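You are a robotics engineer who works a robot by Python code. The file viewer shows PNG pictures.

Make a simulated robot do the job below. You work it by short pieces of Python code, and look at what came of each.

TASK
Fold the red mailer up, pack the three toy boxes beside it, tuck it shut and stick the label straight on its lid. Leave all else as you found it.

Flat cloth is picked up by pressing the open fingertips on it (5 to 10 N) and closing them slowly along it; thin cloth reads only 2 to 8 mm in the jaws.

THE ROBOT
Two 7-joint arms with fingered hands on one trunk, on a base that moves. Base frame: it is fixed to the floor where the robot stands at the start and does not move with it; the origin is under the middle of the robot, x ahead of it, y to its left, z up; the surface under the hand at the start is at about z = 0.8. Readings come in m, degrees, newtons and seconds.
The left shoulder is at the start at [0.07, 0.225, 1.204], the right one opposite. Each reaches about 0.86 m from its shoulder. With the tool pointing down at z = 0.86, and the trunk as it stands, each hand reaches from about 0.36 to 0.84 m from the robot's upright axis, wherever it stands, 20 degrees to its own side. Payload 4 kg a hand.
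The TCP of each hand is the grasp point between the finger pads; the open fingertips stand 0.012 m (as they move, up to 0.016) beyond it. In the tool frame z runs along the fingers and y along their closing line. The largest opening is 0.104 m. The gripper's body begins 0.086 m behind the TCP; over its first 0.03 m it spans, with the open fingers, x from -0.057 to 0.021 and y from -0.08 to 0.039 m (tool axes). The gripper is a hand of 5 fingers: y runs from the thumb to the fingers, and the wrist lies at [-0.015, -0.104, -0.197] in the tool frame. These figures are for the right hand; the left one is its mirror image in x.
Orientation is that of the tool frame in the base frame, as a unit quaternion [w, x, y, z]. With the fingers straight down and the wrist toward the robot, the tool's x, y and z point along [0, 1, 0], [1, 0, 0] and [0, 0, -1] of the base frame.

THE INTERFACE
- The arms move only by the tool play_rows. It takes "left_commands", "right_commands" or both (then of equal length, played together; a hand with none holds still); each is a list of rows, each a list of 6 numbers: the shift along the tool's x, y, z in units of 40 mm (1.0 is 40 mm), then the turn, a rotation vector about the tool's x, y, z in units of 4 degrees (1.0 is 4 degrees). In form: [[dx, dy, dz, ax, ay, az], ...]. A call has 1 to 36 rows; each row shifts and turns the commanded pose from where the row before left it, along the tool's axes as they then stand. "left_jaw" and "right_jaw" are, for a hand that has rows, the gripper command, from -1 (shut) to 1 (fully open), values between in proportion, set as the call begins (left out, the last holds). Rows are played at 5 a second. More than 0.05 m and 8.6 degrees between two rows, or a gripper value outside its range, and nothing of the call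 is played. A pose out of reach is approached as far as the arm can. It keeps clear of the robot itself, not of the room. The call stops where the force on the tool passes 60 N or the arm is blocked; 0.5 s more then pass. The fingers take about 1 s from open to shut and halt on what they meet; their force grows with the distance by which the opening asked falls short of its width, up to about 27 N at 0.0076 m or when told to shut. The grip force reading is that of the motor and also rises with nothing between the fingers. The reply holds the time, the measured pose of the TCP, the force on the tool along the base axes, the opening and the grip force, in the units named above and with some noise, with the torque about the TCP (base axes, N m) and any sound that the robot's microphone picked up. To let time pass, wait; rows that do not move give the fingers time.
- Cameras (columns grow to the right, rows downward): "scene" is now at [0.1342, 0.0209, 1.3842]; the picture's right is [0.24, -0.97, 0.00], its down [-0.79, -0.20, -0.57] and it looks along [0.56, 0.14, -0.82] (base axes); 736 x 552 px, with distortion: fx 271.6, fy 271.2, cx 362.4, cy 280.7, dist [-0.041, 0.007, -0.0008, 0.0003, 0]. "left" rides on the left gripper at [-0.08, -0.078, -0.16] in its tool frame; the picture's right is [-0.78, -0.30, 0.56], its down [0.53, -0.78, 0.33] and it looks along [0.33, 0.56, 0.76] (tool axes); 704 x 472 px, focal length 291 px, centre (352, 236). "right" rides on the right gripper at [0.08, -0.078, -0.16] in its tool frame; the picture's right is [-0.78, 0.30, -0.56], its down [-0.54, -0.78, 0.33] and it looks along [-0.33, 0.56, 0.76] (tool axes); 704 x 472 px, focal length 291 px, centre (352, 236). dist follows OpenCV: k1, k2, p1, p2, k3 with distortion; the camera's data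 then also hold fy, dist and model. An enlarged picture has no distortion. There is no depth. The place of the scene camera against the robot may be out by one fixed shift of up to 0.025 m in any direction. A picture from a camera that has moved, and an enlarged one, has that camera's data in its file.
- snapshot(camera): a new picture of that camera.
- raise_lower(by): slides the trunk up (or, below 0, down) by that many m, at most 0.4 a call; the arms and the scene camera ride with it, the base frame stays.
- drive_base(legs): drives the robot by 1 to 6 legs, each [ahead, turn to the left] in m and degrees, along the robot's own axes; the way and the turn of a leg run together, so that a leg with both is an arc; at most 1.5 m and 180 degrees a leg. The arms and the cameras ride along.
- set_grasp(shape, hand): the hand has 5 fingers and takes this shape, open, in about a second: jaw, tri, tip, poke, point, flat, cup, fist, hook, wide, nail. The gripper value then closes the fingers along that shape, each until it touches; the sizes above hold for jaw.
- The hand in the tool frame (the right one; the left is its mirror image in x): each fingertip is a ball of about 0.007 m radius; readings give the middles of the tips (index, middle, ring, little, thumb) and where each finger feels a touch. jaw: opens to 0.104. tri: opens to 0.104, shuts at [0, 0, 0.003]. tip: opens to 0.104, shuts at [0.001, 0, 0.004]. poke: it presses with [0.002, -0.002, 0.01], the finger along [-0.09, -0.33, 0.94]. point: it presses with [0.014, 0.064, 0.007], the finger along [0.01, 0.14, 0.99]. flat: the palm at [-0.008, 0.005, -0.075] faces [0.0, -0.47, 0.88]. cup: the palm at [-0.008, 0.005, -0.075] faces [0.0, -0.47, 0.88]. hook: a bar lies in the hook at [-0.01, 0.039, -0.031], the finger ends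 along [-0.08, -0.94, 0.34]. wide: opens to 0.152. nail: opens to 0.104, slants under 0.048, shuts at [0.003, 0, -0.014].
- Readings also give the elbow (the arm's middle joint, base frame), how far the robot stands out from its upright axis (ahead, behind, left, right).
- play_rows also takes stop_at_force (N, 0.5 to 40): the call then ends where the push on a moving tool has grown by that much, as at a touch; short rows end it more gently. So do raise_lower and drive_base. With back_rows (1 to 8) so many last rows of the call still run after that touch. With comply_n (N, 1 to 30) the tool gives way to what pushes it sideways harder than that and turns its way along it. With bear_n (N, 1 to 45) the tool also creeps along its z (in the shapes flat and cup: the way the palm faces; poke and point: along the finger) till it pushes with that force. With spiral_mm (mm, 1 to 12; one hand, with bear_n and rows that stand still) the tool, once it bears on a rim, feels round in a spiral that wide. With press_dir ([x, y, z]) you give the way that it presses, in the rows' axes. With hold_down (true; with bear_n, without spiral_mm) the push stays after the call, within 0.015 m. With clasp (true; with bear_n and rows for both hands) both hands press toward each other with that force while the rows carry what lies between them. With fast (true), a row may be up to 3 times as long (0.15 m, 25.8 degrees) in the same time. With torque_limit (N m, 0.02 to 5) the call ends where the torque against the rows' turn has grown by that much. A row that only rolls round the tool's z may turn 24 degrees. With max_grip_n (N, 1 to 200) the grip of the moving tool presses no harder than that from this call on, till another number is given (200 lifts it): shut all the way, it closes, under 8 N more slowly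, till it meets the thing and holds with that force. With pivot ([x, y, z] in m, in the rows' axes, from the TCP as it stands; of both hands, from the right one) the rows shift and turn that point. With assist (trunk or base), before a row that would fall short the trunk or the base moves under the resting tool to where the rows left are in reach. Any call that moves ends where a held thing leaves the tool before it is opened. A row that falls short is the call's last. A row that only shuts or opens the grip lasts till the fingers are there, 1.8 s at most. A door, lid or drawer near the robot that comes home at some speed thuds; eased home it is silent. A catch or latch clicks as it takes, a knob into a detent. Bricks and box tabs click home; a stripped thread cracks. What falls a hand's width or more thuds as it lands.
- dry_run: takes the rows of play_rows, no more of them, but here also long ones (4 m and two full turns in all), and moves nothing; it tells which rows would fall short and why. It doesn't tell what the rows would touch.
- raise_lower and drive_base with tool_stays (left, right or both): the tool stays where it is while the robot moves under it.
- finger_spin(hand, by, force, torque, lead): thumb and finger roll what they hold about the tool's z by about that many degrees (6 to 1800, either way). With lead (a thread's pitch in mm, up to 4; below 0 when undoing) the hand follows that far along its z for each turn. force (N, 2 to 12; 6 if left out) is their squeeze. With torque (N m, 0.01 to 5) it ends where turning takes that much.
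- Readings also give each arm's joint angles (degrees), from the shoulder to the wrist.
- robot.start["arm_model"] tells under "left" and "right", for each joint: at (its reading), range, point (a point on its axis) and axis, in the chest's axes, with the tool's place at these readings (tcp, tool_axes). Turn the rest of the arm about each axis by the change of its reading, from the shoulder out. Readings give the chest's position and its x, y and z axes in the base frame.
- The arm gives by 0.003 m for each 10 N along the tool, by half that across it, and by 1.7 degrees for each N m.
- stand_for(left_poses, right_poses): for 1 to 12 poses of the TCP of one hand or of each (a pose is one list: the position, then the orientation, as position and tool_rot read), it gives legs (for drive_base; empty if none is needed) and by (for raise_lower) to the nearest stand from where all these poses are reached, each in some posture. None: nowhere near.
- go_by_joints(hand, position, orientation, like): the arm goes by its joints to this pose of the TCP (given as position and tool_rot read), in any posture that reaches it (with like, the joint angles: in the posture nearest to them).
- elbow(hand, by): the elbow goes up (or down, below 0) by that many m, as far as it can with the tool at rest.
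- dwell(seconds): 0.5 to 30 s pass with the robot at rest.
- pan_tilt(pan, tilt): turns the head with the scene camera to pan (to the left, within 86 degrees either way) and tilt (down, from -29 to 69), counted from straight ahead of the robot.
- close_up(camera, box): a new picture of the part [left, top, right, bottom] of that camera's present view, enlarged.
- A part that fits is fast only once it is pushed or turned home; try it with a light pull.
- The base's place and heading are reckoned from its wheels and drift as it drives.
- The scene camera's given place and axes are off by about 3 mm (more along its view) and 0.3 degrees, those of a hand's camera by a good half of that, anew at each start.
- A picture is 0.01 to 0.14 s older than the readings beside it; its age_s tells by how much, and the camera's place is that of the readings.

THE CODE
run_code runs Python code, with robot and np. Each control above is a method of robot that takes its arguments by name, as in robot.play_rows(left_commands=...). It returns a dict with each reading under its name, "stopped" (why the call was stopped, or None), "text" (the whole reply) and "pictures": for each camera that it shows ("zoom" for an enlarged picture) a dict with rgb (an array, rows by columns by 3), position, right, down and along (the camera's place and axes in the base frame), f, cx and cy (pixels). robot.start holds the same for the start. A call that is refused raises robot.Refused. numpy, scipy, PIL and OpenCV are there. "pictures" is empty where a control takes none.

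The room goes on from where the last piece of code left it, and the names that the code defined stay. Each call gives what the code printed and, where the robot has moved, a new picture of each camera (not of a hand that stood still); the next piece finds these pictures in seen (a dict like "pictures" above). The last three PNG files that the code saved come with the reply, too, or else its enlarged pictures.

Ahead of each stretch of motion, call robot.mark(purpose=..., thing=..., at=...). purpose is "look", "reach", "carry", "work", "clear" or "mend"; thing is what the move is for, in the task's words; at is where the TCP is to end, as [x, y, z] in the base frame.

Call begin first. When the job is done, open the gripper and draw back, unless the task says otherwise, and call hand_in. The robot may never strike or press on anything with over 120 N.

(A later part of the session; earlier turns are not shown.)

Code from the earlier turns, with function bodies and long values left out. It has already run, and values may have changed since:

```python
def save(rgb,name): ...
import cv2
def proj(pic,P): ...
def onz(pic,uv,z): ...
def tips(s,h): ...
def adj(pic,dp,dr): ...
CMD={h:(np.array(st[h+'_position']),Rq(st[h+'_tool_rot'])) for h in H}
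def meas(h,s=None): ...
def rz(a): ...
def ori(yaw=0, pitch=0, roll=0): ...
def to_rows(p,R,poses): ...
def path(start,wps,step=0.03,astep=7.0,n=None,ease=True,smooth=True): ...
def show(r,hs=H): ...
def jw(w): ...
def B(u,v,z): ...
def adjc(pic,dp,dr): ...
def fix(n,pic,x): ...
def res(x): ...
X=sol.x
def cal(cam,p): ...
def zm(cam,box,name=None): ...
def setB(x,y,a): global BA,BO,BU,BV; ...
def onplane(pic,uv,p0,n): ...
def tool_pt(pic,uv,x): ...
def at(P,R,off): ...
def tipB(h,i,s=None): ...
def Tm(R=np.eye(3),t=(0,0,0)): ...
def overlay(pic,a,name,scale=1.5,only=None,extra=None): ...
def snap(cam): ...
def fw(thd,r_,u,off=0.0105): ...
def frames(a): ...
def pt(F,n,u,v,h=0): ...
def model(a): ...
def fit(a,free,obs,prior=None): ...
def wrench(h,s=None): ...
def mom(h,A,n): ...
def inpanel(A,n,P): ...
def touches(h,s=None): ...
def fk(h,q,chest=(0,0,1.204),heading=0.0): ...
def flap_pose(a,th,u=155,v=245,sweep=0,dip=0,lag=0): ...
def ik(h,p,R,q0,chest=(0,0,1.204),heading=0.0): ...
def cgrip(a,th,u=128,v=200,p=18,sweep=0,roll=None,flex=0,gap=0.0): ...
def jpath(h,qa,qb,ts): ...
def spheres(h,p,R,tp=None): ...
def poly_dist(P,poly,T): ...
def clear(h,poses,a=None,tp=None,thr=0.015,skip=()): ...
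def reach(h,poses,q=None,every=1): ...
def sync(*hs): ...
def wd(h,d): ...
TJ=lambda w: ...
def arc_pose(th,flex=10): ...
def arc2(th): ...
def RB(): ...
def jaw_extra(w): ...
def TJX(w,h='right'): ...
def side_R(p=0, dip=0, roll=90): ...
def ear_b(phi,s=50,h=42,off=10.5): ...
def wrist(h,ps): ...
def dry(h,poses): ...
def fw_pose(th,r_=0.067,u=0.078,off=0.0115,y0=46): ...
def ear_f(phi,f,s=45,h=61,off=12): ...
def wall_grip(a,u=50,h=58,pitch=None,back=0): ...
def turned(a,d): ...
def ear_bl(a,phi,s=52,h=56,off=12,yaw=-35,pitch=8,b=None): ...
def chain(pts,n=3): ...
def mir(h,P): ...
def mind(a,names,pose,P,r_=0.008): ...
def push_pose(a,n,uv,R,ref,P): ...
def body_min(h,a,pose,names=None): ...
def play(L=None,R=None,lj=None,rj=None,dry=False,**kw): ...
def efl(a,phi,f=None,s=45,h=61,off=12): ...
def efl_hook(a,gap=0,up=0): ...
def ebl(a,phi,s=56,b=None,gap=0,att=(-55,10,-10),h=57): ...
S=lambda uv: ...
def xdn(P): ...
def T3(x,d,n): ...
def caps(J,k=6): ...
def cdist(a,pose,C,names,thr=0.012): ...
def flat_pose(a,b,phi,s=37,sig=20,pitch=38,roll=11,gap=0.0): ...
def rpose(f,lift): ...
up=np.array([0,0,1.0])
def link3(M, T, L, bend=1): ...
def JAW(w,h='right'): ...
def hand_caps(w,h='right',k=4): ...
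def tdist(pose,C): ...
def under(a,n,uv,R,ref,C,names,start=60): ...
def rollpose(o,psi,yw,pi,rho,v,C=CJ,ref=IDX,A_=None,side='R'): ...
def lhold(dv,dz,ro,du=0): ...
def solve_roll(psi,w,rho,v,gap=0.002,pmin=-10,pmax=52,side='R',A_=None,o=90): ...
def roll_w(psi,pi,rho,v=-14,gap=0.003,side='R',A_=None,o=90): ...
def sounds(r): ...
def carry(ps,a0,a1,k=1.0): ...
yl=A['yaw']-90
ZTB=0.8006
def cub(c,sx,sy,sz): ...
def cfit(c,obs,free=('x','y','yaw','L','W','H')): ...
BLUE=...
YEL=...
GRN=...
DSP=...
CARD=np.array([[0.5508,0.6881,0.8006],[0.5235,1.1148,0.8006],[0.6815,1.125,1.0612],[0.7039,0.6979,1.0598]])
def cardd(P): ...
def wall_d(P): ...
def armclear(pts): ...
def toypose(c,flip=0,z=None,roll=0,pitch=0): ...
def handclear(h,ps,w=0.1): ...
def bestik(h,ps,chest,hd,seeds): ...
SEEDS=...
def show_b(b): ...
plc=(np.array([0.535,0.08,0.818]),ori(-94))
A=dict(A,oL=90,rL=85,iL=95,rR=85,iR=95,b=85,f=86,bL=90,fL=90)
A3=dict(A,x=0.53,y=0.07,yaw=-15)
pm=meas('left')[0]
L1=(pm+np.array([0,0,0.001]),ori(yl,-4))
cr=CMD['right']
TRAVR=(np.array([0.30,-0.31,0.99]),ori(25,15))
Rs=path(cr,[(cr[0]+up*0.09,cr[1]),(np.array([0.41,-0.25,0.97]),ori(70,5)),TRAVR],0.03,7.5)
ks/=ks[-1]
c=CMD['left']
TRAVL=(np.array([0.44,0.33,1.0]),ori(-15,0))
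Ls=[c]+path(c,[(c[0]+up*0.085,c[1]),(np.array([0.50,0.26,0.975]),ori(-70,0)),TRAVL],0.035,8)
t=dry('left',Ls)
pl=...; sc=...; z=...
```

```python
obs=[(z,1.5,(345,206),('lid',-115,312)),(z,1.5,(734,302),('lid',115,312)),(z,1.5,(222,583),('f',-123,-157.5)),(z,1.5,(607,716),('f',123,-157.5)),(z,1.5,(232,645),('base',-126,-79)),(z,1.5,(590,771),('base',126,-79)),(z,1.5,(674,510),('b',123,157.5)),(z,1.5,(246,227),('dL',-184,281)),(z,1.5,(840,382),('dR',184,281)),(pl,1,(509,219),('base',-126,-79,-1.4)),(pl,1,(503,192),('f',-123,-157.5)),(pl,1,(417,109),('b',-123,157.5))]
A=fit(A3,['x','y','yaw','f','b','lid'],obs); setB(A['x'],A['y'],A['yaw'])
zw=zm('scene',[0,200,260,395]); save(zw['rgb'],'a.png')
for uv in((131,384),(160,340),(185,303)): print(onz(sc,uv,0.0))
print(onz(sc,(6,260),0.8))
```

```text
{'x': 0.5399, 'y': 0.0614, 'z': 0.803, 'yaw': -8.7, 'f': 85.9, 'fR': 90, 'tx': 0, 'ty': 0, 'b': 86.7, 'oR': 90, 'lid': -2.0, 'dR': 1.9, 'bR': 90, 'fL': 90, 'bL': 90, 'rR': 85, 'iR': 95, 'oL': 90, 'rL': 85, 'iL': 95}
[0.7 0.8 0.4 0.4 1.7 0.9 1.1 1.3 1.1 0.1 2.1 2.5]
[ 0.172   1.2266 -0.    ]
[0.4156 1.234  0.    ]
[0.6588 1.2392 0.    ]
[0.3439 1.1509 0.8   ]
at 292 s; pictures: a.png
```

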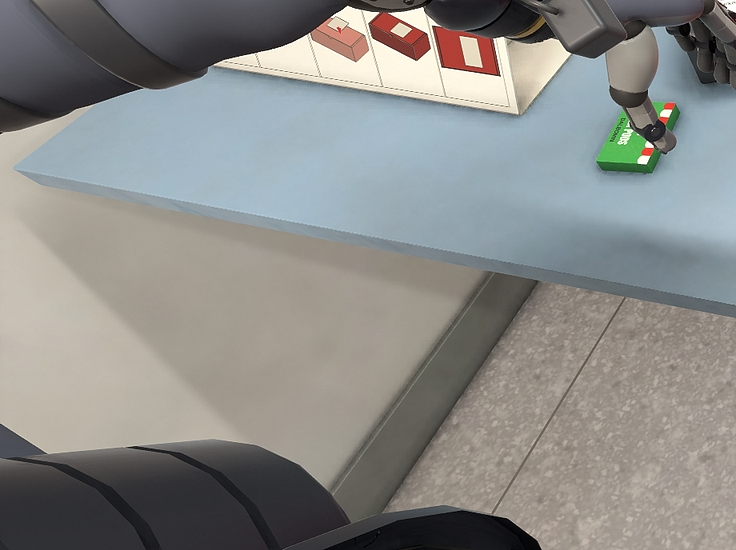

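```python
robot.mark(purpose='reach',thing='toy boxes',at=[0.87,0.51,1.16])
r=robot.raise_lower(by=0.16); LAST=r; print(r['stopped'],r['left_position'],r['right_position'],r['right_fingertips'])
print(np.round(tips(r,'right')[:,2],3))
r=robot.drive_base(legs=[[0,63.5],[0.582,0],[0,-98.5]]); LAST=r; sync('left','right')
print(r['stopped'],r['robot x, y, heading'],r['clock'],sounds(r),r['left_position'],r['right_position'])
```

```text
None [0.439, 0.3311, 1.1595] [0.334, -0.2975, 1.1471] [[0.006, 0.0587, 0.0033], [-0.0108, 0.0589, 0.0038], [-0.0269, 0.0588, -0.0003], [-0.0432, 0.0572, -0.0196], [-0.0003, -0.0586, 0.0019]]
[1.156 1.156 1.16  1.179 1.133]
None [0.2477, 0.5374, -36.4] 304.9 [] [0.7985, 0.5455, 1.1612] [0.3421, 0.1038, 1.147]
at 305 s; pictures: scene, right, left
```

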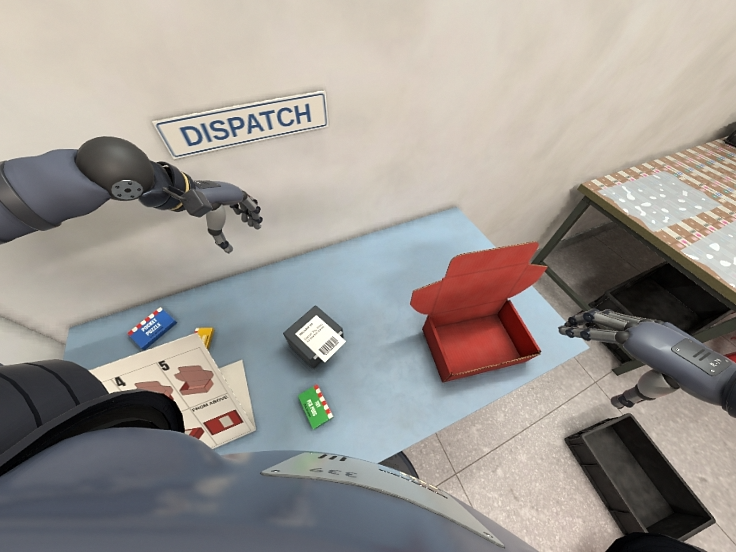

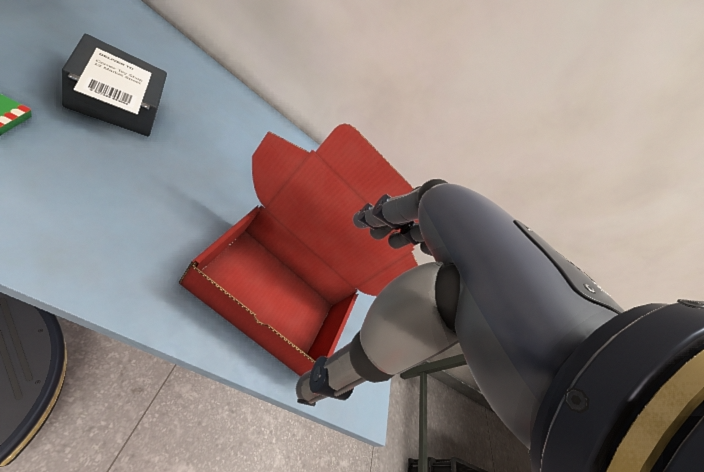

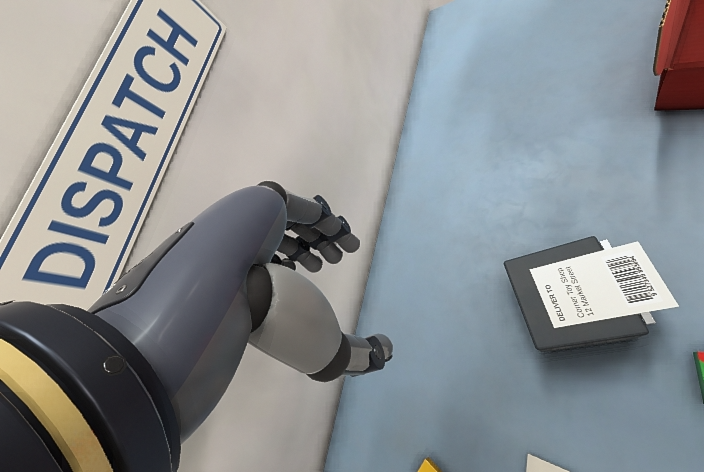

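```python
r=robot.drive_base(legs=[[0.085,0]]); LAST=r; sync('left','right')
print(r['stopped'],r['robot x, y, heading'],r['chest position'],r['left_position'],r['right_position'])
print(X)
```

```text
None [0.3211, 0.4881, -36.4] [0.3175, 0.4895, 1.3645] [0.8676, 0.4925, 1.1608] [0.4095, 0.0523, 1.1473]
[-0.0103 -0.004  -0.      0.0028  0.0043 -0.     -0.0002 -0.0026  0.0041  0.      0.0003  0.0013 -0.0009 -0.0007 -0.     -0.0012  0.0028  0.0007  0.803
  0.6042 -0.0662  0.6029 -0.0706  0.5733 -0.0558  0.572  -0.06    0.5247 -0.0395  0.5233 -0.0438  0.4936 -0.0289  0.4922 -0.0332  0.7945 -0.1997  0.8457
 -0.1449  0.9192  0.0726  0.6552 -0.1679  0.5644 -0.2319  0.7481  0.3126  0.7817  0.2066  0.7281  0.2325  0.477   0.231   0.4975  0.2758  0.9113  0.1484
  0.6806  0.1609  0.6791  0.156   0.6503  0.1708  0.6483  0.1665  0.6015  0.1873  0.5999  0.1827  0.5702  0.1975  0.5689  0.1935]
at 307 s; pictures: scene, right, left
```

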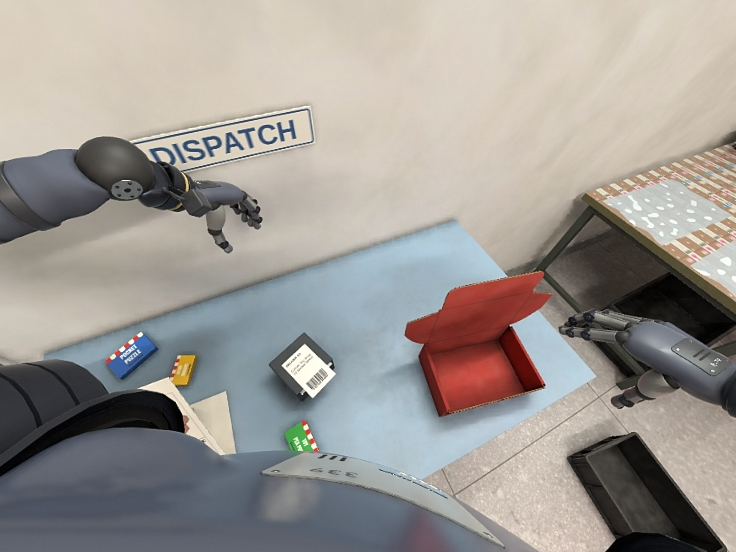

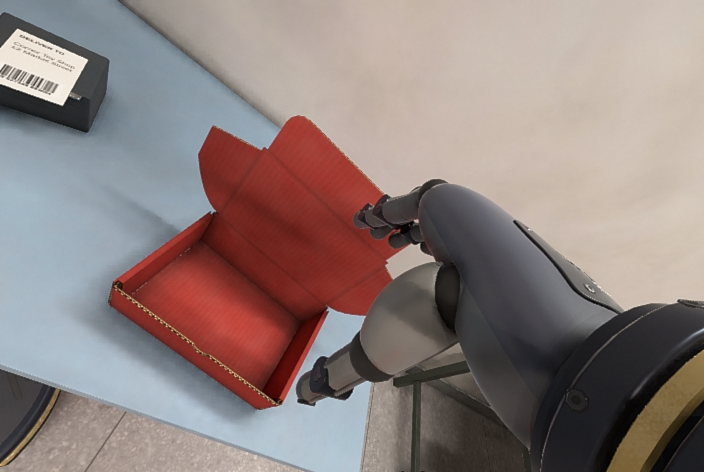

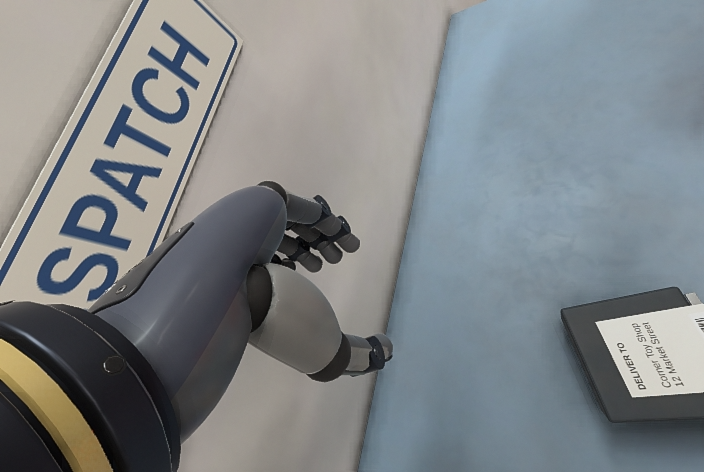

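```python
def fix(n,pic,x):
    if n=='s': return adjc(adj(pic,rz(LAST['robot x, y, heading'][2])@x[0:3],np.zeros(3)),np.zeros(3),x[3:6])
    o=6 if n=='r' else 12
    return adjc(pic,x[o:o+3],x[o+3:o+6])
def cub_overlay(pic,cs,name,scale=1.5):
    im=cv2.resize(np.ascontiguousarray(pic['rgb']).astype(np.uint8),None,fx=scale,fy=scale,interpolation=cv2.INTER_CUBIC)
    for c in cs:
        V=[(-1,-1),(1,-1),(1,1),(-1,1)]
        E=[((*V[i],k),(*V[(i+1)%4],k)) for i in range(4) for k in(0,1)]+[((*v,0),(*v,1)) for v in V]
        for a_,b_ in E:
            seg=np.linspace(cub(c,*a_),cub(c,*b_),5)
            if ((seg-pic['position'])@pic['along']).min()<0.02: continue
            uv=(proj(pic,seg)+0.5)*scale-0.5
            cv2.polylines(im,[np.round(uv*16).astype(np.int32)],False,(255,0,255),1,cv2.LINE_AA,4)
    save(im,name)
zt=zm('scene',[90,310,230,415]); cub_overlay(zt,[BLUE,YEL],'a.png')
zg=zm('scene',[230,325,400,455]); cub_overlay(zg,[GRN,DSP],'b.png')
z=zm('scene',[380,255,600,420]); overlay(z,A,'c.png'); pr=snap('right')
```

```text
at 307 s; pictures: a.png, b.png, c.png
```

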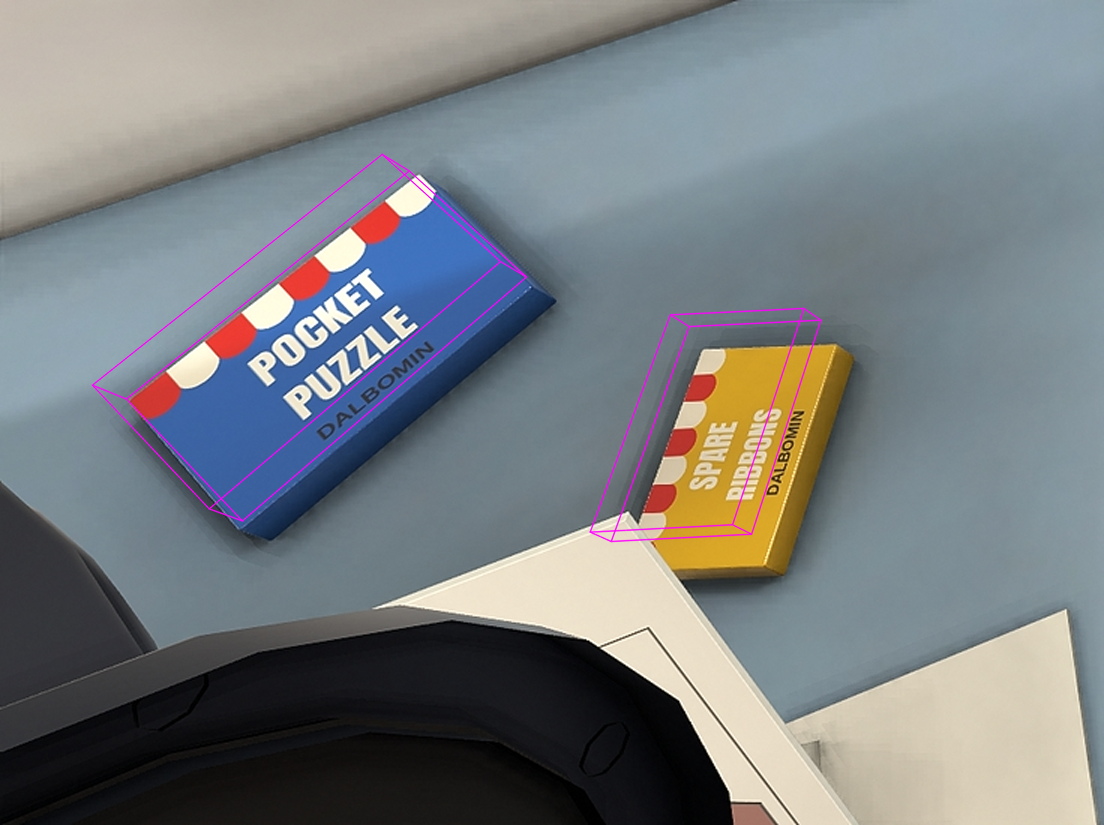

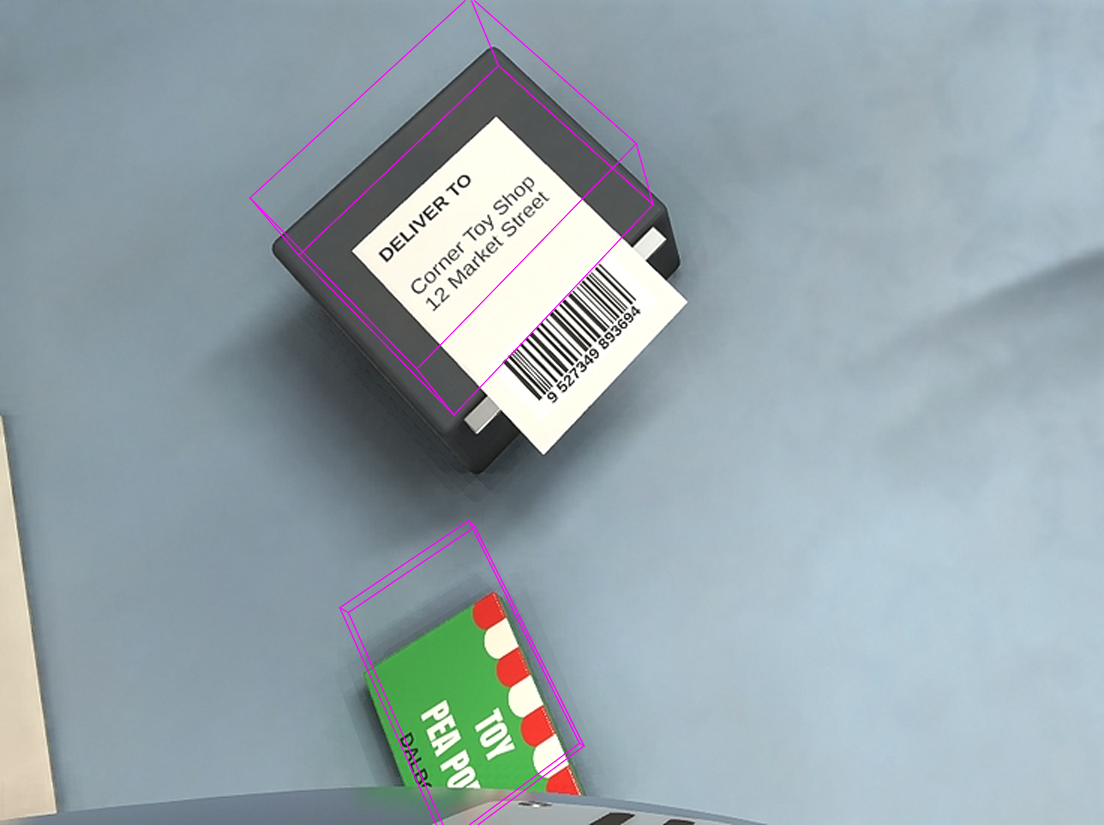

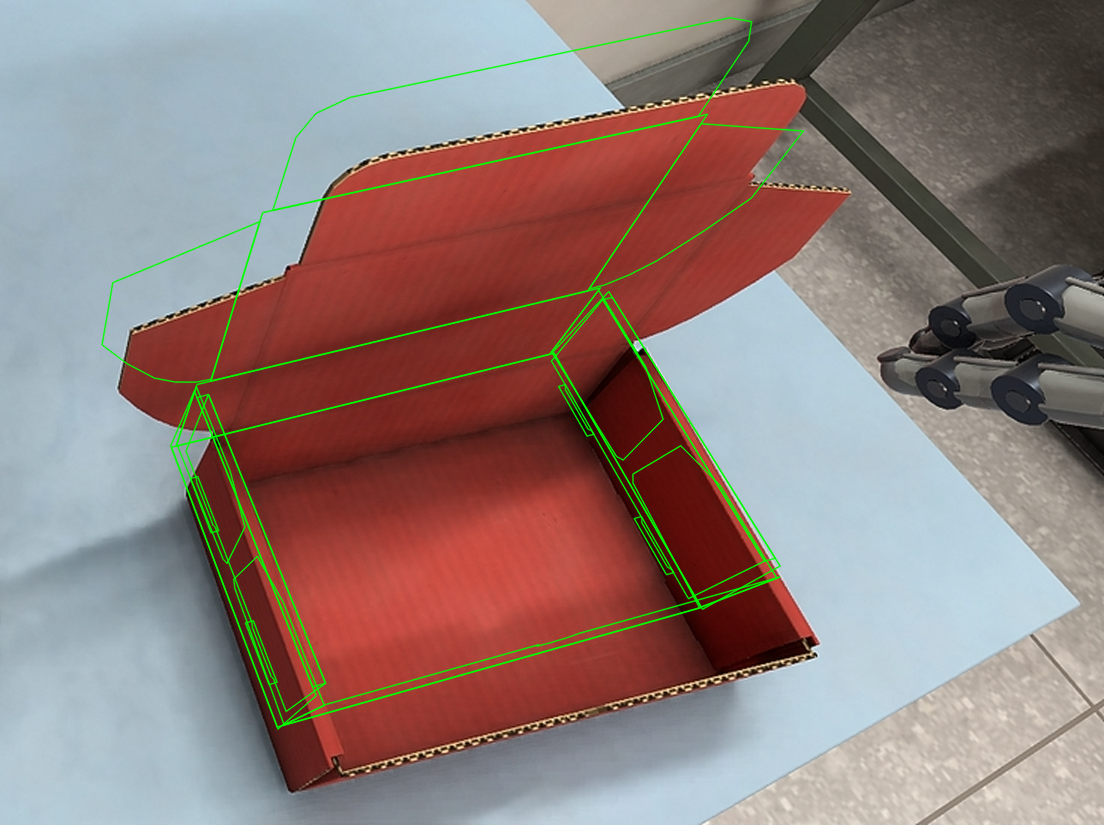

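```python
o1=[(z,1.5,(288,266),('lid',-115,312)),(z,1.5,(752,180),('lid',115,312)),(z,1.5,(340,773),('f',-123,-157.5)),(z,1.5,(816,654),('f',123,-157.5)),(z,1.5,(291,791),('base',-127,-80,-2)),(z,1.5,(131,330),('dL',-184,281)),(z,1.5,(850,192),('dR',184,281)),(z,1.5,(640,343),('b',123,157.5))]
o2=[(pr,1,(263,148),('lid',-115,312)),(pr,1,(213,125),('dL',-184,281)),(pr,1,(215,211),('b',-123,157.5)),(pr,1,(328,309),('b',123,157.5)),(pr,1,(114,284),('f',-123,-157.5)),(pr,1,(278,404),('f',123,-157.5)),(pr,1,(108,302),('base',-127,-80,-2))]
a1=fit(A,['x','y','yaw','lid'],o1); a2=fit(A,['x','y','yaw','lid'],o2); a3=fit(A,['x','y','yaw','lid','z'],o1+o2)
B2=cfit(BLUE,[(zt,S((129,399)),(-1,1,1)),(zt,S((419,174)),(1,1,1)),(zt,S((532,285)),(1,-1,1)),(zt,S((244,530)),(-1,-1,1)),(zt,S((270,540)),(-1,-1,0)),(zt,S((555,300)),(1,-1,0))])
Y2=cfit(YEL,[(zt,S((703,350)),(1,1,1)),(zt,S((837,345)),(1,-1,1)),(zt,S((766,567)),(-1,-1,1)),(zt,S((785,575)),(-1,-1,0)),(zt,S((855,360)),(1,-1,0))])
G2=cfit(GRN,[(zg,S((365,675)),(1,1,1)),(zg,S((495,592)),(1,-1,1))],free=('x','y','yaw','W'))
D2=cfit(DSP,[(zg,S((272,243)),(1,1,1)),(zg,S((494,45)),(1,-1,1)),(zg,S((668,205)),(-1,-1,1)),(zg,S((447,432)),(-1,1,1)),(zg,S((476,474)),(-1,1,0)),(zg,S((681,264)),(-1,-1,0))])
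print(onz(zt,S((1067,609)),0.803),onz(zt,S((628,513)),1.06))
```

```text
{'x': 0.5077, 'y': 0.069, 'z': 0.803, 'yaw': -10.5, 'f': 85.9, 'fR': 90, 'tx': 0, 'ty': 0, 'b': 86.7, 'oR': 90, 'lid': -2.3, 'dR': 1.9, 'bR': 90, 'fL': 90, 'bL': 90, 'rR': 85, 'iR': 95, 'oL': 90, 'rL': 85, 'iL': 95}
[0.6 3.7 0.7 0.2 2.1 1.6 1.3 3.3]
{'x': 0.5109, 'y': 0.0642, 'z': 0.803, 'yaw': -10.7, 'f': 85.9, 'fR': 90, 'tx': 0, 'ty': 0, 'b': 86.7, 'oR': 90, 'lid': -0.7, 'dR': 1.9, 'bR': 90, 'fL': 90, 'bL': 90, 'rR': 85, 'iR': 95, 'oL': 90, 'rL': 85, 'iL': 95}
[0.9 1.  0.2 0.7 0.3 0.9 0.6]
{'x': 0.5088, 'y': 0.0667, 'z': 0.8006, 'yaw': -10.6, 'f': 85.9, 'fR': 90, 'tx': 0, 'ty': 0, 'b': 86.7, 'oR': 90, 'lid': -2.2, 'dR': 1.9, 'bR': 90, 'fL': 90, 'bL': 90, 'rR': 85, 'iR': 95, 'oL': 90, 'rL': 85, 'iL': 95}
[2.1 3.7 3.3 1.5 2.6 2.7 1.2 2.9 0.9 2.5 3.  2.3 3.8 4.1 3.1]
{'x': 0.9206, 'y': 0.9315, 'yaw': -57.7005, 'L': 0.11, 'W': 0.0811, 'H': 0.0133} [0.6 0.7 1.4 1.  0.5 0.4]
{'x': 0.8175, 'y': 0.7945, 'yaw': -20.4326, 'L': 0.0795, 'W': 0.0496, 'H': 0.0135} [0.6 0.6 0.9 0.6 1.2]
{'x': 0.5223, 'y': 0.5372, 'yaw': 8.8613, 'L': 0.0926, 'W': 0.0544, 'H': 0.0135} [0. 0.]
{'x': 0.6941, 'y': 0.4825, 'yaw': 25.1604, 'L': 0.1076, 'W': 0.1179, 'H': 0.0738} [0.4 0.8 1.3 1.7 2.3 0.7]
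[0.72   0.6926 0.803 ] [0.6814 0.6949 1.06  ]
at 307 s; pictures: none, as the robot has not moved
```

```python
A=dict(a2,x=0.5102,y=0.0652,yaw=-10.7,lid=-1.5); setB(A['x'],A['y'],A['yaw'])
CARD=(CARD-CARD[3])@rz(-1.9).T+np.array([0.683,0.693,1.06])
def wall_d(P): P=np.atleast_2d(P); return (1.03-0.003*P[:,1]-P[:,0])
BLUE=dict(B2,x=B2['x']+0.002,y=B2['y']-0.003); YEL=dict(Y2,x=Y2['x']+0.002,y=Y2['y']-0.003); GRN=dict(G2,x=G2['x']+0.002,y=G2['y']-0.003); DSP=D2
def simarm(h,poses,every=2,q=None):
    q=q if q is not None else LAST[h+'_joint angles']; hd=LAST['robot x, y, heading'][2]
    for i,(p_,R_) in list(enumerate(poses))[::every]+[(len(poses)-1,poses[-1])]:
        q,e,ea,pts=ik(h,p_,R_,q,LAST['chest position'],hd); print(i,round(e*1000),np.round(q).astype(int),'elbow',np.round(pts[3],2),'card',round(armclear(pts),3),'hand',[float(x) for x in handclear(h,(p_,R_))])
    return q
def armnow(h='left'):
    pp,RR,pts,axs=fk(h,LAST[h+'_joint angles'],LAST['chest position'],LAST['robot x, y, heading'][2]); print('elbow',LAST[h+'_elbow'],'q',LAST[h+'_joint angles'],'card clearance',round(armclear(pts),3))
gb=toypose(BLUE); preb=(gb[0]+up*0.10,gb[1])
Ls=path(CMD['left'],[(np.array([0.91,0.78,1.07]),ori(5)),preb],0.04,8)
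print(len(Ls),dry('left',Ls+path(preb,[gb],n=4))); q=simarm('left',Ls+path(preb,[gb],n=4))
```

```text
15 every row is in reach
0 0 [ 94  92 -96 130  70 -57  32] elbow [0.71 0.89 1.36] card 0.241 hand [0.218, 0.08]
2 0 [ 83 104 -88 131  67 -54  37] elbow [0.65 0.93 1.37] card 0.25 hand [0.182, 0.066]
4 0 [ 75 113 -88 130  60 -48  46] elbow [0.61 0.94 1.39] card 0.241 hand [0.162, 0.057]
6 0 [ 67 117 -90 126  52 -42  60] elbow [0.59 0.95 1.42] card 0.218 hand [0.147, 0.05]
8 0 [ 58 117 -92 120  42 -38  78] elbow [0.59 0.94 1.44] card 0.191 hand [0.128, 0.046]
10 0 [ 49 114 -96 111  31 -32  98] elbow [0.62 0.93 1.44] card 0.159 hand [0.113, 0.044]
12 0 [  43  106 -101   99   21  -29  119] elbow [0.66 0.92 1.41] card 0.125 hand [0.115, 0.045]
14 0 [  39   99 -104   90   16  -27  132] elbow [0.68 0.91 1.39] card 0.108 hand [0.097, 0.046]
16 0 [ 23  90 -94  82   7 -26 145] elbow [0.71 0.89 1.35] card 0.069 hand [0.065, 0.046]
18 0 [-13  80 -54  72   7 -25 139] elbow [0.7  0.89 1.29] card 0.041 hand [0.037, 0.046]
18 0 [-29  77 -31  72  11 -26 127] elbow [0.67 0.9  1.28] card 0.041 hand [0.037, 0.046]
at 307 s; pictures: scene
```

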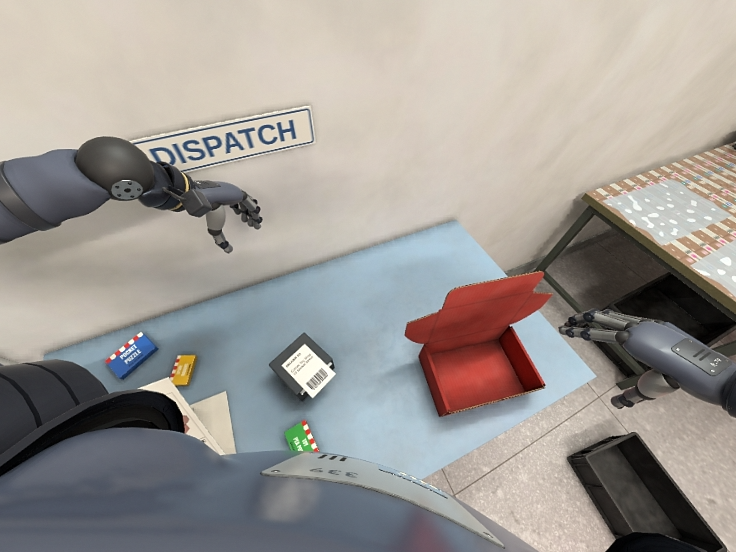

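```python
print(onz(zt,S((0,240)),ZTB),onz(zt,S((735,0)),ZTB))
Ls=path(CMD['left'],[(np.array([0.895,0.78,1.07]),ori(5)),preb],0.04,8)
robot.mark(purpose='reach',thing='blue toy box',at=[float(x) for x in gb[0]])
r=play(L=Ls,lj=1); armnow()
pl=snap('left'); cub_overlay(pl,[BLUE,YEL],'a.png')
```

```text
[1.0267 1.0657 0.8006] [1.0309 0.7955 0.8006]
t 310.0 stopped: None
  left [0.9243 0.9274 0.9129] err [ 1.7 -1.1 -1.2] 0.2 F [-0.1, -0.3, 0.2] w 0.098 g 0.0
  right [0.409  0.0525 1.1475] err [-0.5  0.2  0.2] 0.3 F [-0.8, -1.2, -0.4] w 0.0981 g 0.0
elbow [0.5291, 0.9155, 1.2008] q [132.8, 134.7, -140.7, 90.1, 29.0, -49.8, 56.8] card clearance 0.041
at 310 s; pictures: scene, left, a.png
```

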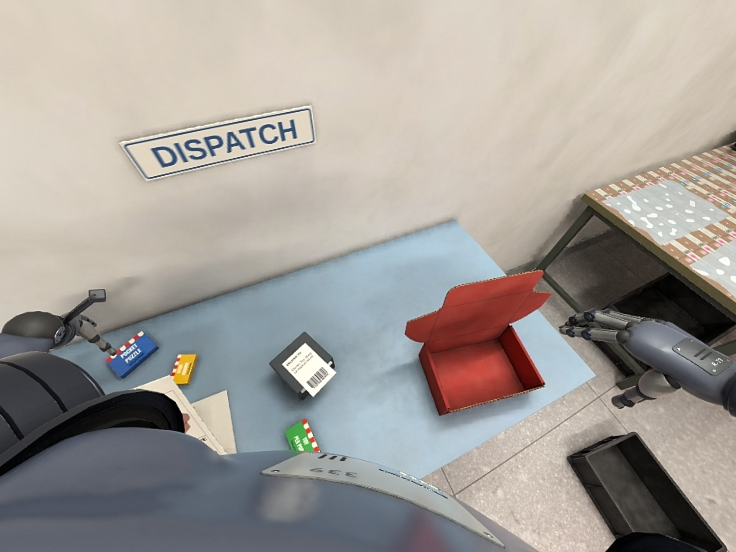

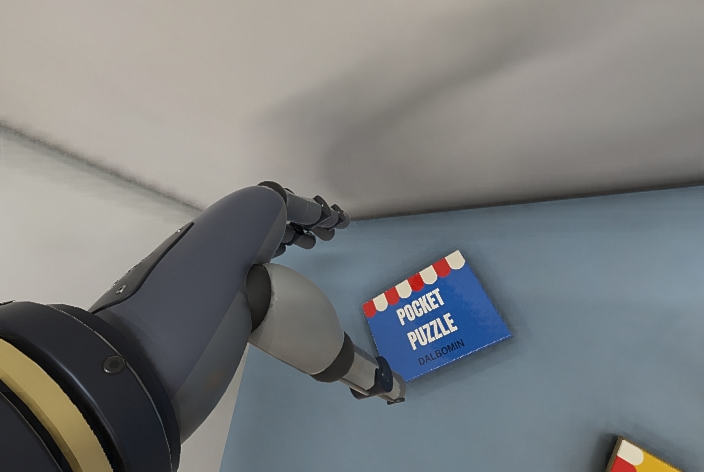

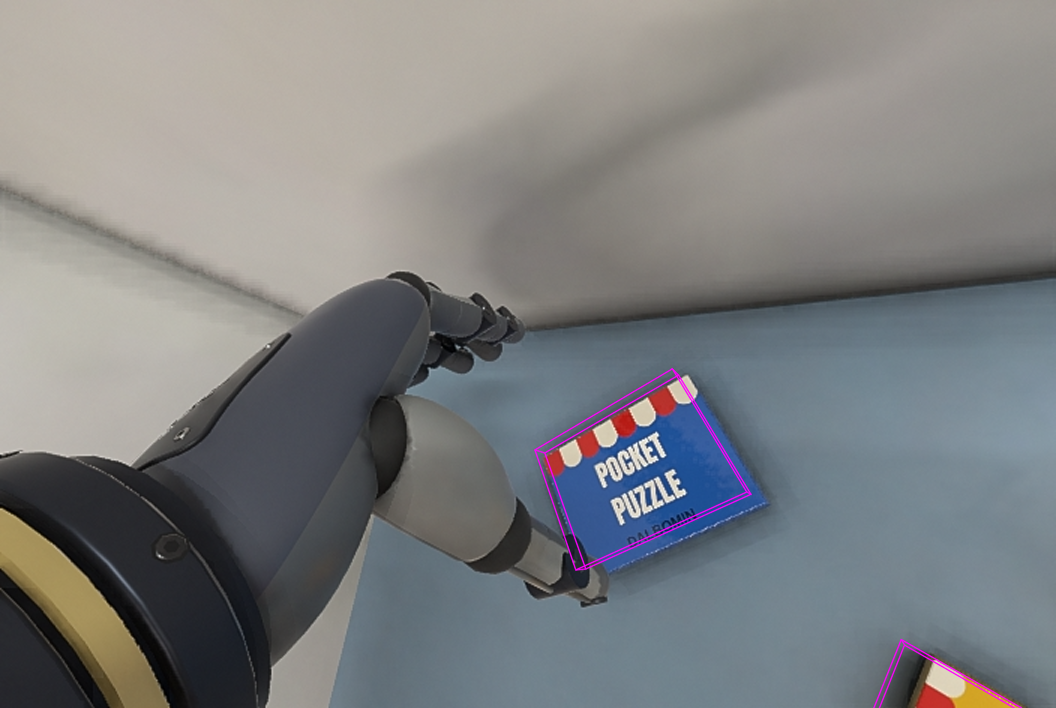

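```python
r=robot.elbow(hand='left',by=0.2); LAST=r; show(r); armnow()
zl=zm('left',[330,230,570,391]); cub_overlay(zl,[BLUE],'a.png'); print(r['chest position'],r['chest axes'])
```

```text
t 312.8 stopped: None
  left [0.9245 0.9271 0.9129] err [ 1.9 -1.4 -1.2] 0.2 F [-0.8, 0.1, 0.6] w 0.098 g 0.0
  right [0.409  0.0524 1.1473] err [-0.5  0.1  0. ] 0.3 F [-0.8, 0.2, 0.6] w 0.0981 g 0.0
elbow [0.6815, 0.9116, 1.3841] q [45.6, 98.7, -109.8, 89.5, 16.0, -27.2, 131.2] card clearance 0.108
[0.3178, 0.4882, 1.3679] [[0.8025, -0.5967, -0.0002], [0.5967, 0.8025, -0.0001], [0.0002, -0.0001, 1.0]]
at 313 s; pictures: scene, a.png
```

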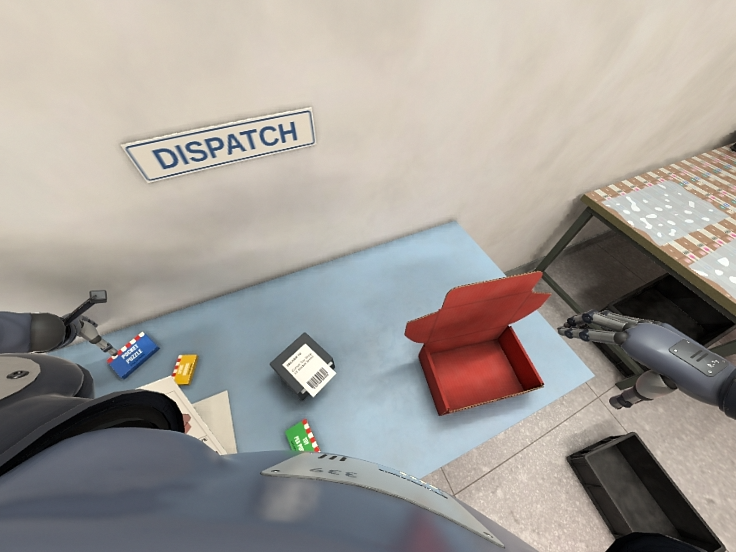

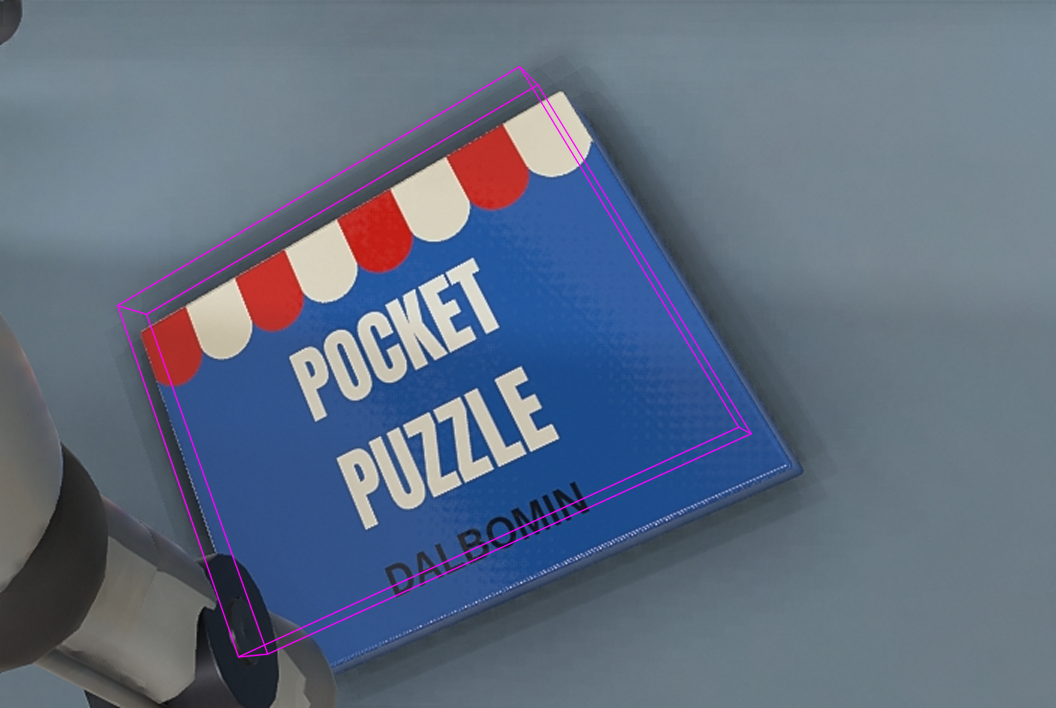

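```python
ol=[(zl,S((141,332)),(-1,1,1)),(zl,S((564,90)),(1,1,1)),(zl,S((803,472)),(1,-1,1))]
b1=cfit(BLUE,ol,free=('x','y','yaw','H'))
b1=cfit(dict(BLUE,H=0.015),ol,free=('x','y','yaw','L','W'))
zt2=zm('scene',[90,310,230,415]); cub_overlay(zt2,[b1,YEL],'a.png'); print(zt2['position'],zt['position'])
```

```text
{'x': 0.9164, 'y': 0.9179, 'yaw': -57.8382, 'L': 0.11, 'W': 0.0811, 'H': 0.0171} [0.6 0.9 0.5]
{'x': 0.9165, 'y': 0.9188, 'yaw': -57.8669, 'L': 0.111, 'W': 0.0817, 'H': 0.015} [0.6 0.9 0.5]
[0.427  0.429  1.5483] [0.4275 0.4288 1.5453]
at 315 s; pictures: a.png
```

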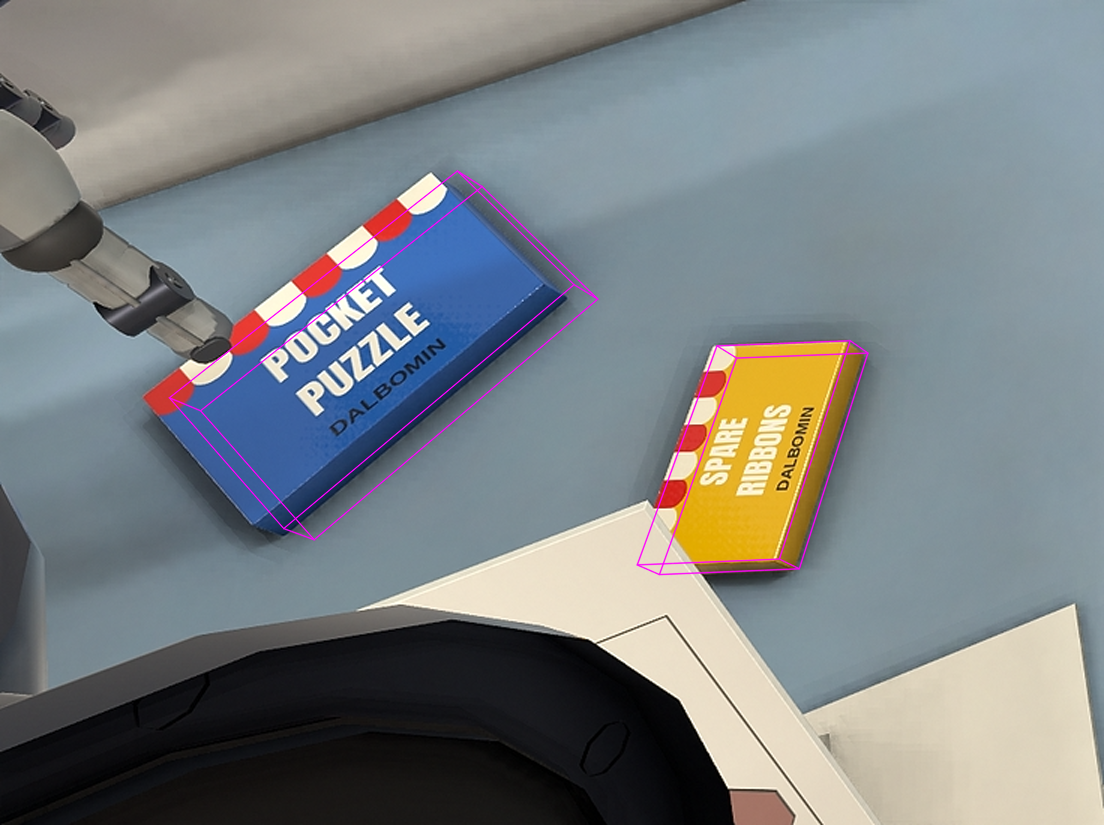

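```python
BLUE=dict(BLUE,x=0.9165,y=0.9184,yaw=-57.85,H=0.016); sync('left')
gb=toypose(BLUE,z=0.8145)
Ls=path(CMD['left'],[(gb[0]+up*0.04,gb[1])],n=3)
r=play(L=Ls); armnow()
pl=snap('left'); cub_overlay(pl,[BLUE],'a.png')
```

```text
t 318.1 stopped: None
  left [0.9137 0.9195 0.8545] err [-2.8  1.1  0. ] 0.1 F [-0.2, 0.2, 0.6] w 0.098 g 0.1
  right [0.4086 0.0517 1.1477] err [-0.9 -0.6  0.4] 0.3 F [1.1, -0.3, 0.3] w 0.0981 g 0.0
elbow [0.7142, 0.8865, 1.3445] q [43.6, 88.8, -116.6, 82.5, 3.8, -27.7, 150.1] card clearance 0.055
at 318 s; pictures: scene, left, a.png
```

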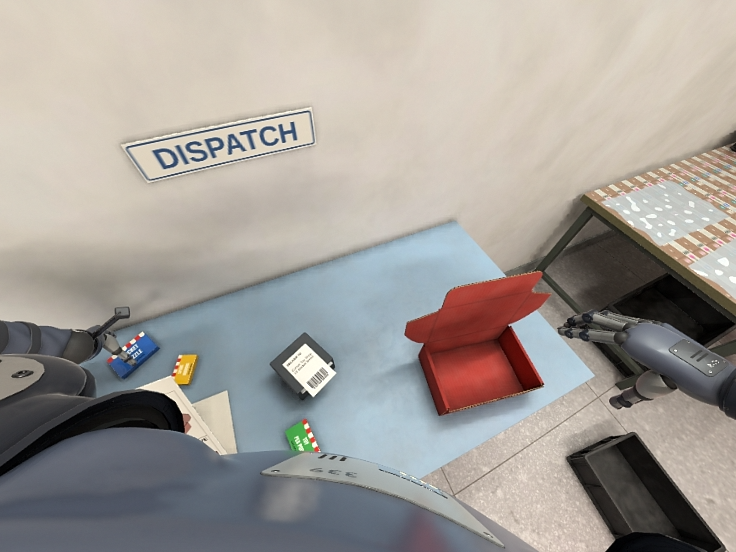

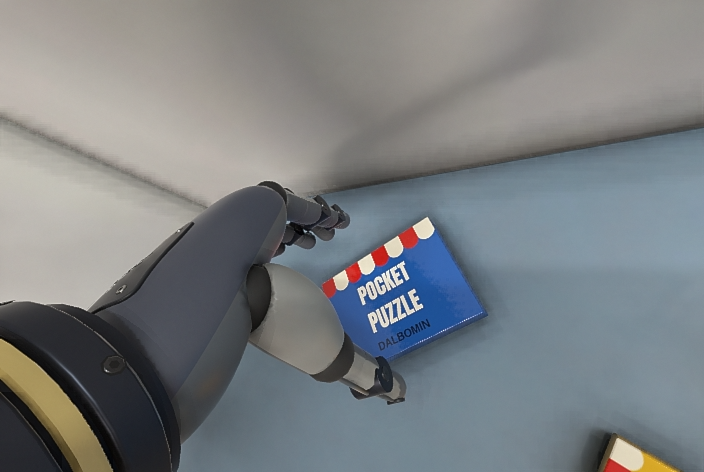

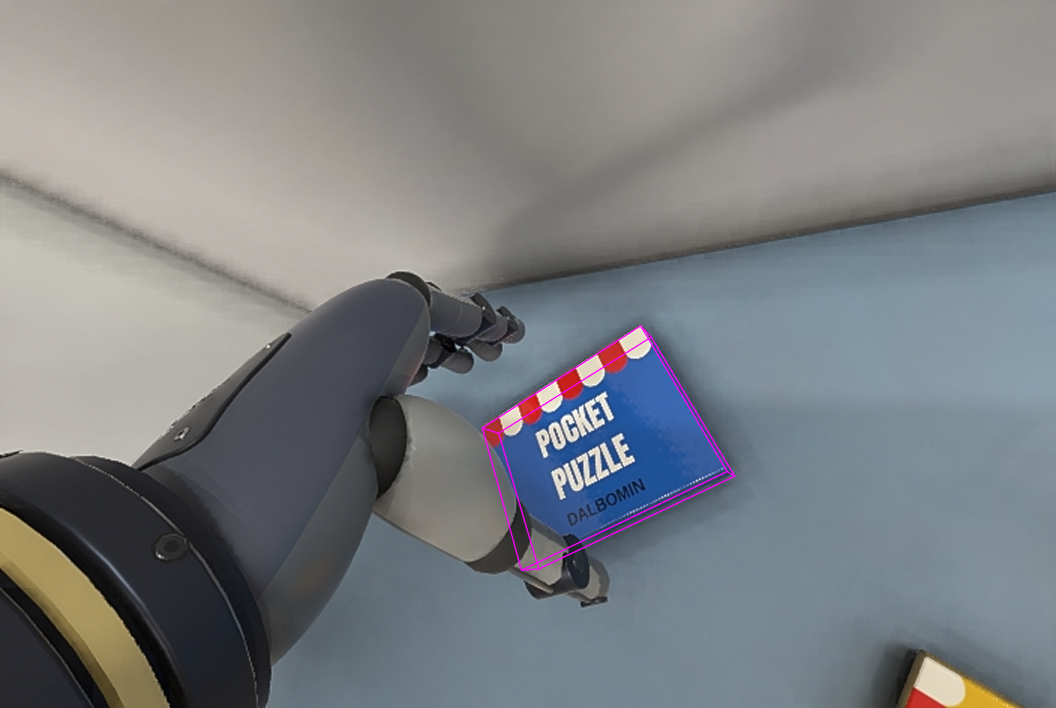

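```python
g=(gb[0]+np.array([0.002,-0.001,-0.0015]),gb[1])
r=play(L=path(CMD['left'],[(g[0]+up*0.008,g[1])],n=2)); r=play(L=path(CMD['left'],[g],n=2),stop_at_force=3)
c=CMD['left']; 
if r['stopped']: c=(c[0]+up*0.001,c[1])
r=play(L=[c],lj=-1,max_grip_n=14); armnow(); print([None if t is None else np.round(t,4) for t in touches('left')])
```

```text
t 321.2 stopped: None
  left [0.9171 0.9182 0.8211] err [-1.4  0.8  0.1] 0.2 F [0.3, 0.1, -0.5] w 0.098 g 0.1
  right [0.4084 0.0516 1.1477] err [-1.1 -0.7  0.4] 0.3 F [0.8, 0.2, 0.1] w 0.0981 g 0.0
t 322.4 stopped: None
  left [0.9165 0.9192 0.8142] err [-2.   1.8  1.2] 0.2 F [0.3, 0.2, -1.6] w 0.098 g 0.1
  right [0.4087 0.0517 1.1476] err [-0.8 -0.6  0.3] 0.3 F [-0.6, -0.1, -0.5] w 0.0981 g 0.1
t 323.8 stopped: None
  left [0.9165 0.9192 0.8143] err [-2.   1.8  1.3] 0.1 F [-0.3, 0.0, -0.8] w 0.0754 g 13.7
  right [0.4086 0.0517 1.1476] err [-0.9 -0.6  0.3] 0.3 F [-0.4, 0.3, -0.2] w 0.0981 g 0.1
  | left_mean force: [0.12, 0.06, -0.08]
  | left_touch: [[-0.006, 0.0426, 0.0047], [0.0115, 0.0422, 0.0037], [0.0273, 0.0422, 0.0005], -, [-0.0009, -0.0367, 0.0028]]
  | right_mean force: [0.07, -0.15, -0.16]
elbow [0.7305, 0.8718, 1.3066] q [36.1, 82.0, -113.4, 74.9, -0.2, -26.5, 158.2] card clearance 0.033
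[array([0.9558, 0.9368, 0.8097]), array([0.9461, 0.9514, 0.8107]), array([0.9377, 0.9648, 0.8139]), None, array([0.8859, 0.8989, 0.8114])]
at 324 s; pictures: scene, left
```

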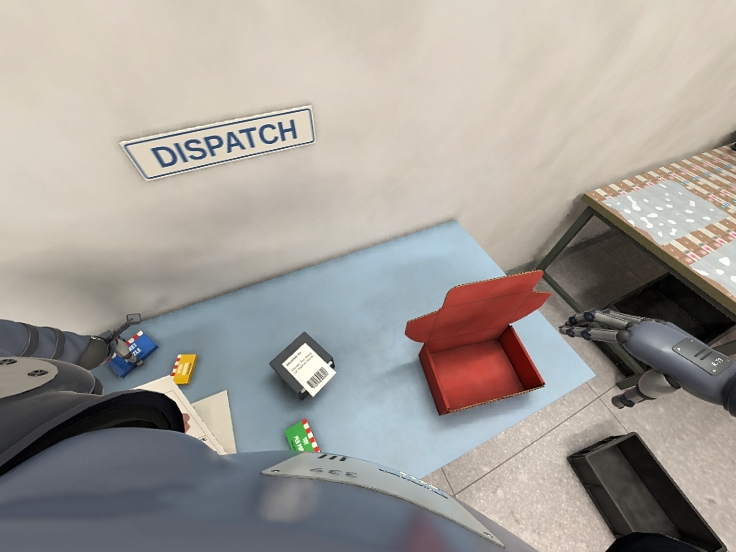

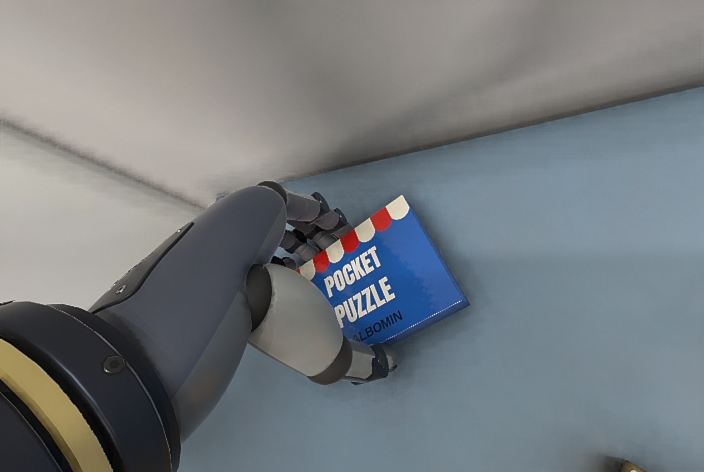

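```python
def boxclear(h,poses,a,w=0.08,names=('lid','dL','dR','tuck','b','f','oL','oR','iL','iR','rL','rR'),thr=0.02):
    C=hand_caps(w,h,2); o={}
    for i,q_ in enumerate(poses):
        for k,v in cdist(a,q_,C,names,thr).items():
            if v<o.get(k,(99,))[0]: o[k]=(float(v),i)
    return o
c=CMD['left']; Rb=ori(A['yaw']-90)
over=(B(0.008,0.0,0.925),Rb)
way=[(c[0]+np.array([0,-0.005,0.09]),c[1]),(np.array([0.885,0.74,1.0]),ori(0)),(np.array([0.72,0.50,1.0]),ori(-50)),(B(-0.24,-0.02,0.975),ori(-88)),(B(-0.08,-0.003,0.945),Rb),over]
Ls=path(c,way,0.045,8.2); t=dry('left',Ls); print(len(Ls),t,boxclear('left',Ls,A))
if t.startswith('every'):
    robot.mark(purpose='carry',thing='blue toy box',at=[float(x) for x in B(0.008,0,0.817)])
    r=play(L=Ls); armnow()
    pl=snap('left'); overlay(pl,A,'a.png'); pr=snap('right'); overlay(pr,A,'b.png')
```

```text
27 left hand would fall short: row 14, 15, 16, 17, 18, 19, 20, 21 (row 14: joint 4 at its end (1 is at the shoulder); short by 0.029 m and 5.0 degrees; another posture of the arm reaches the last pose; with assist the robot looks for a place from which the rows are in reach) {}
at 324 s; pictures: scene
```

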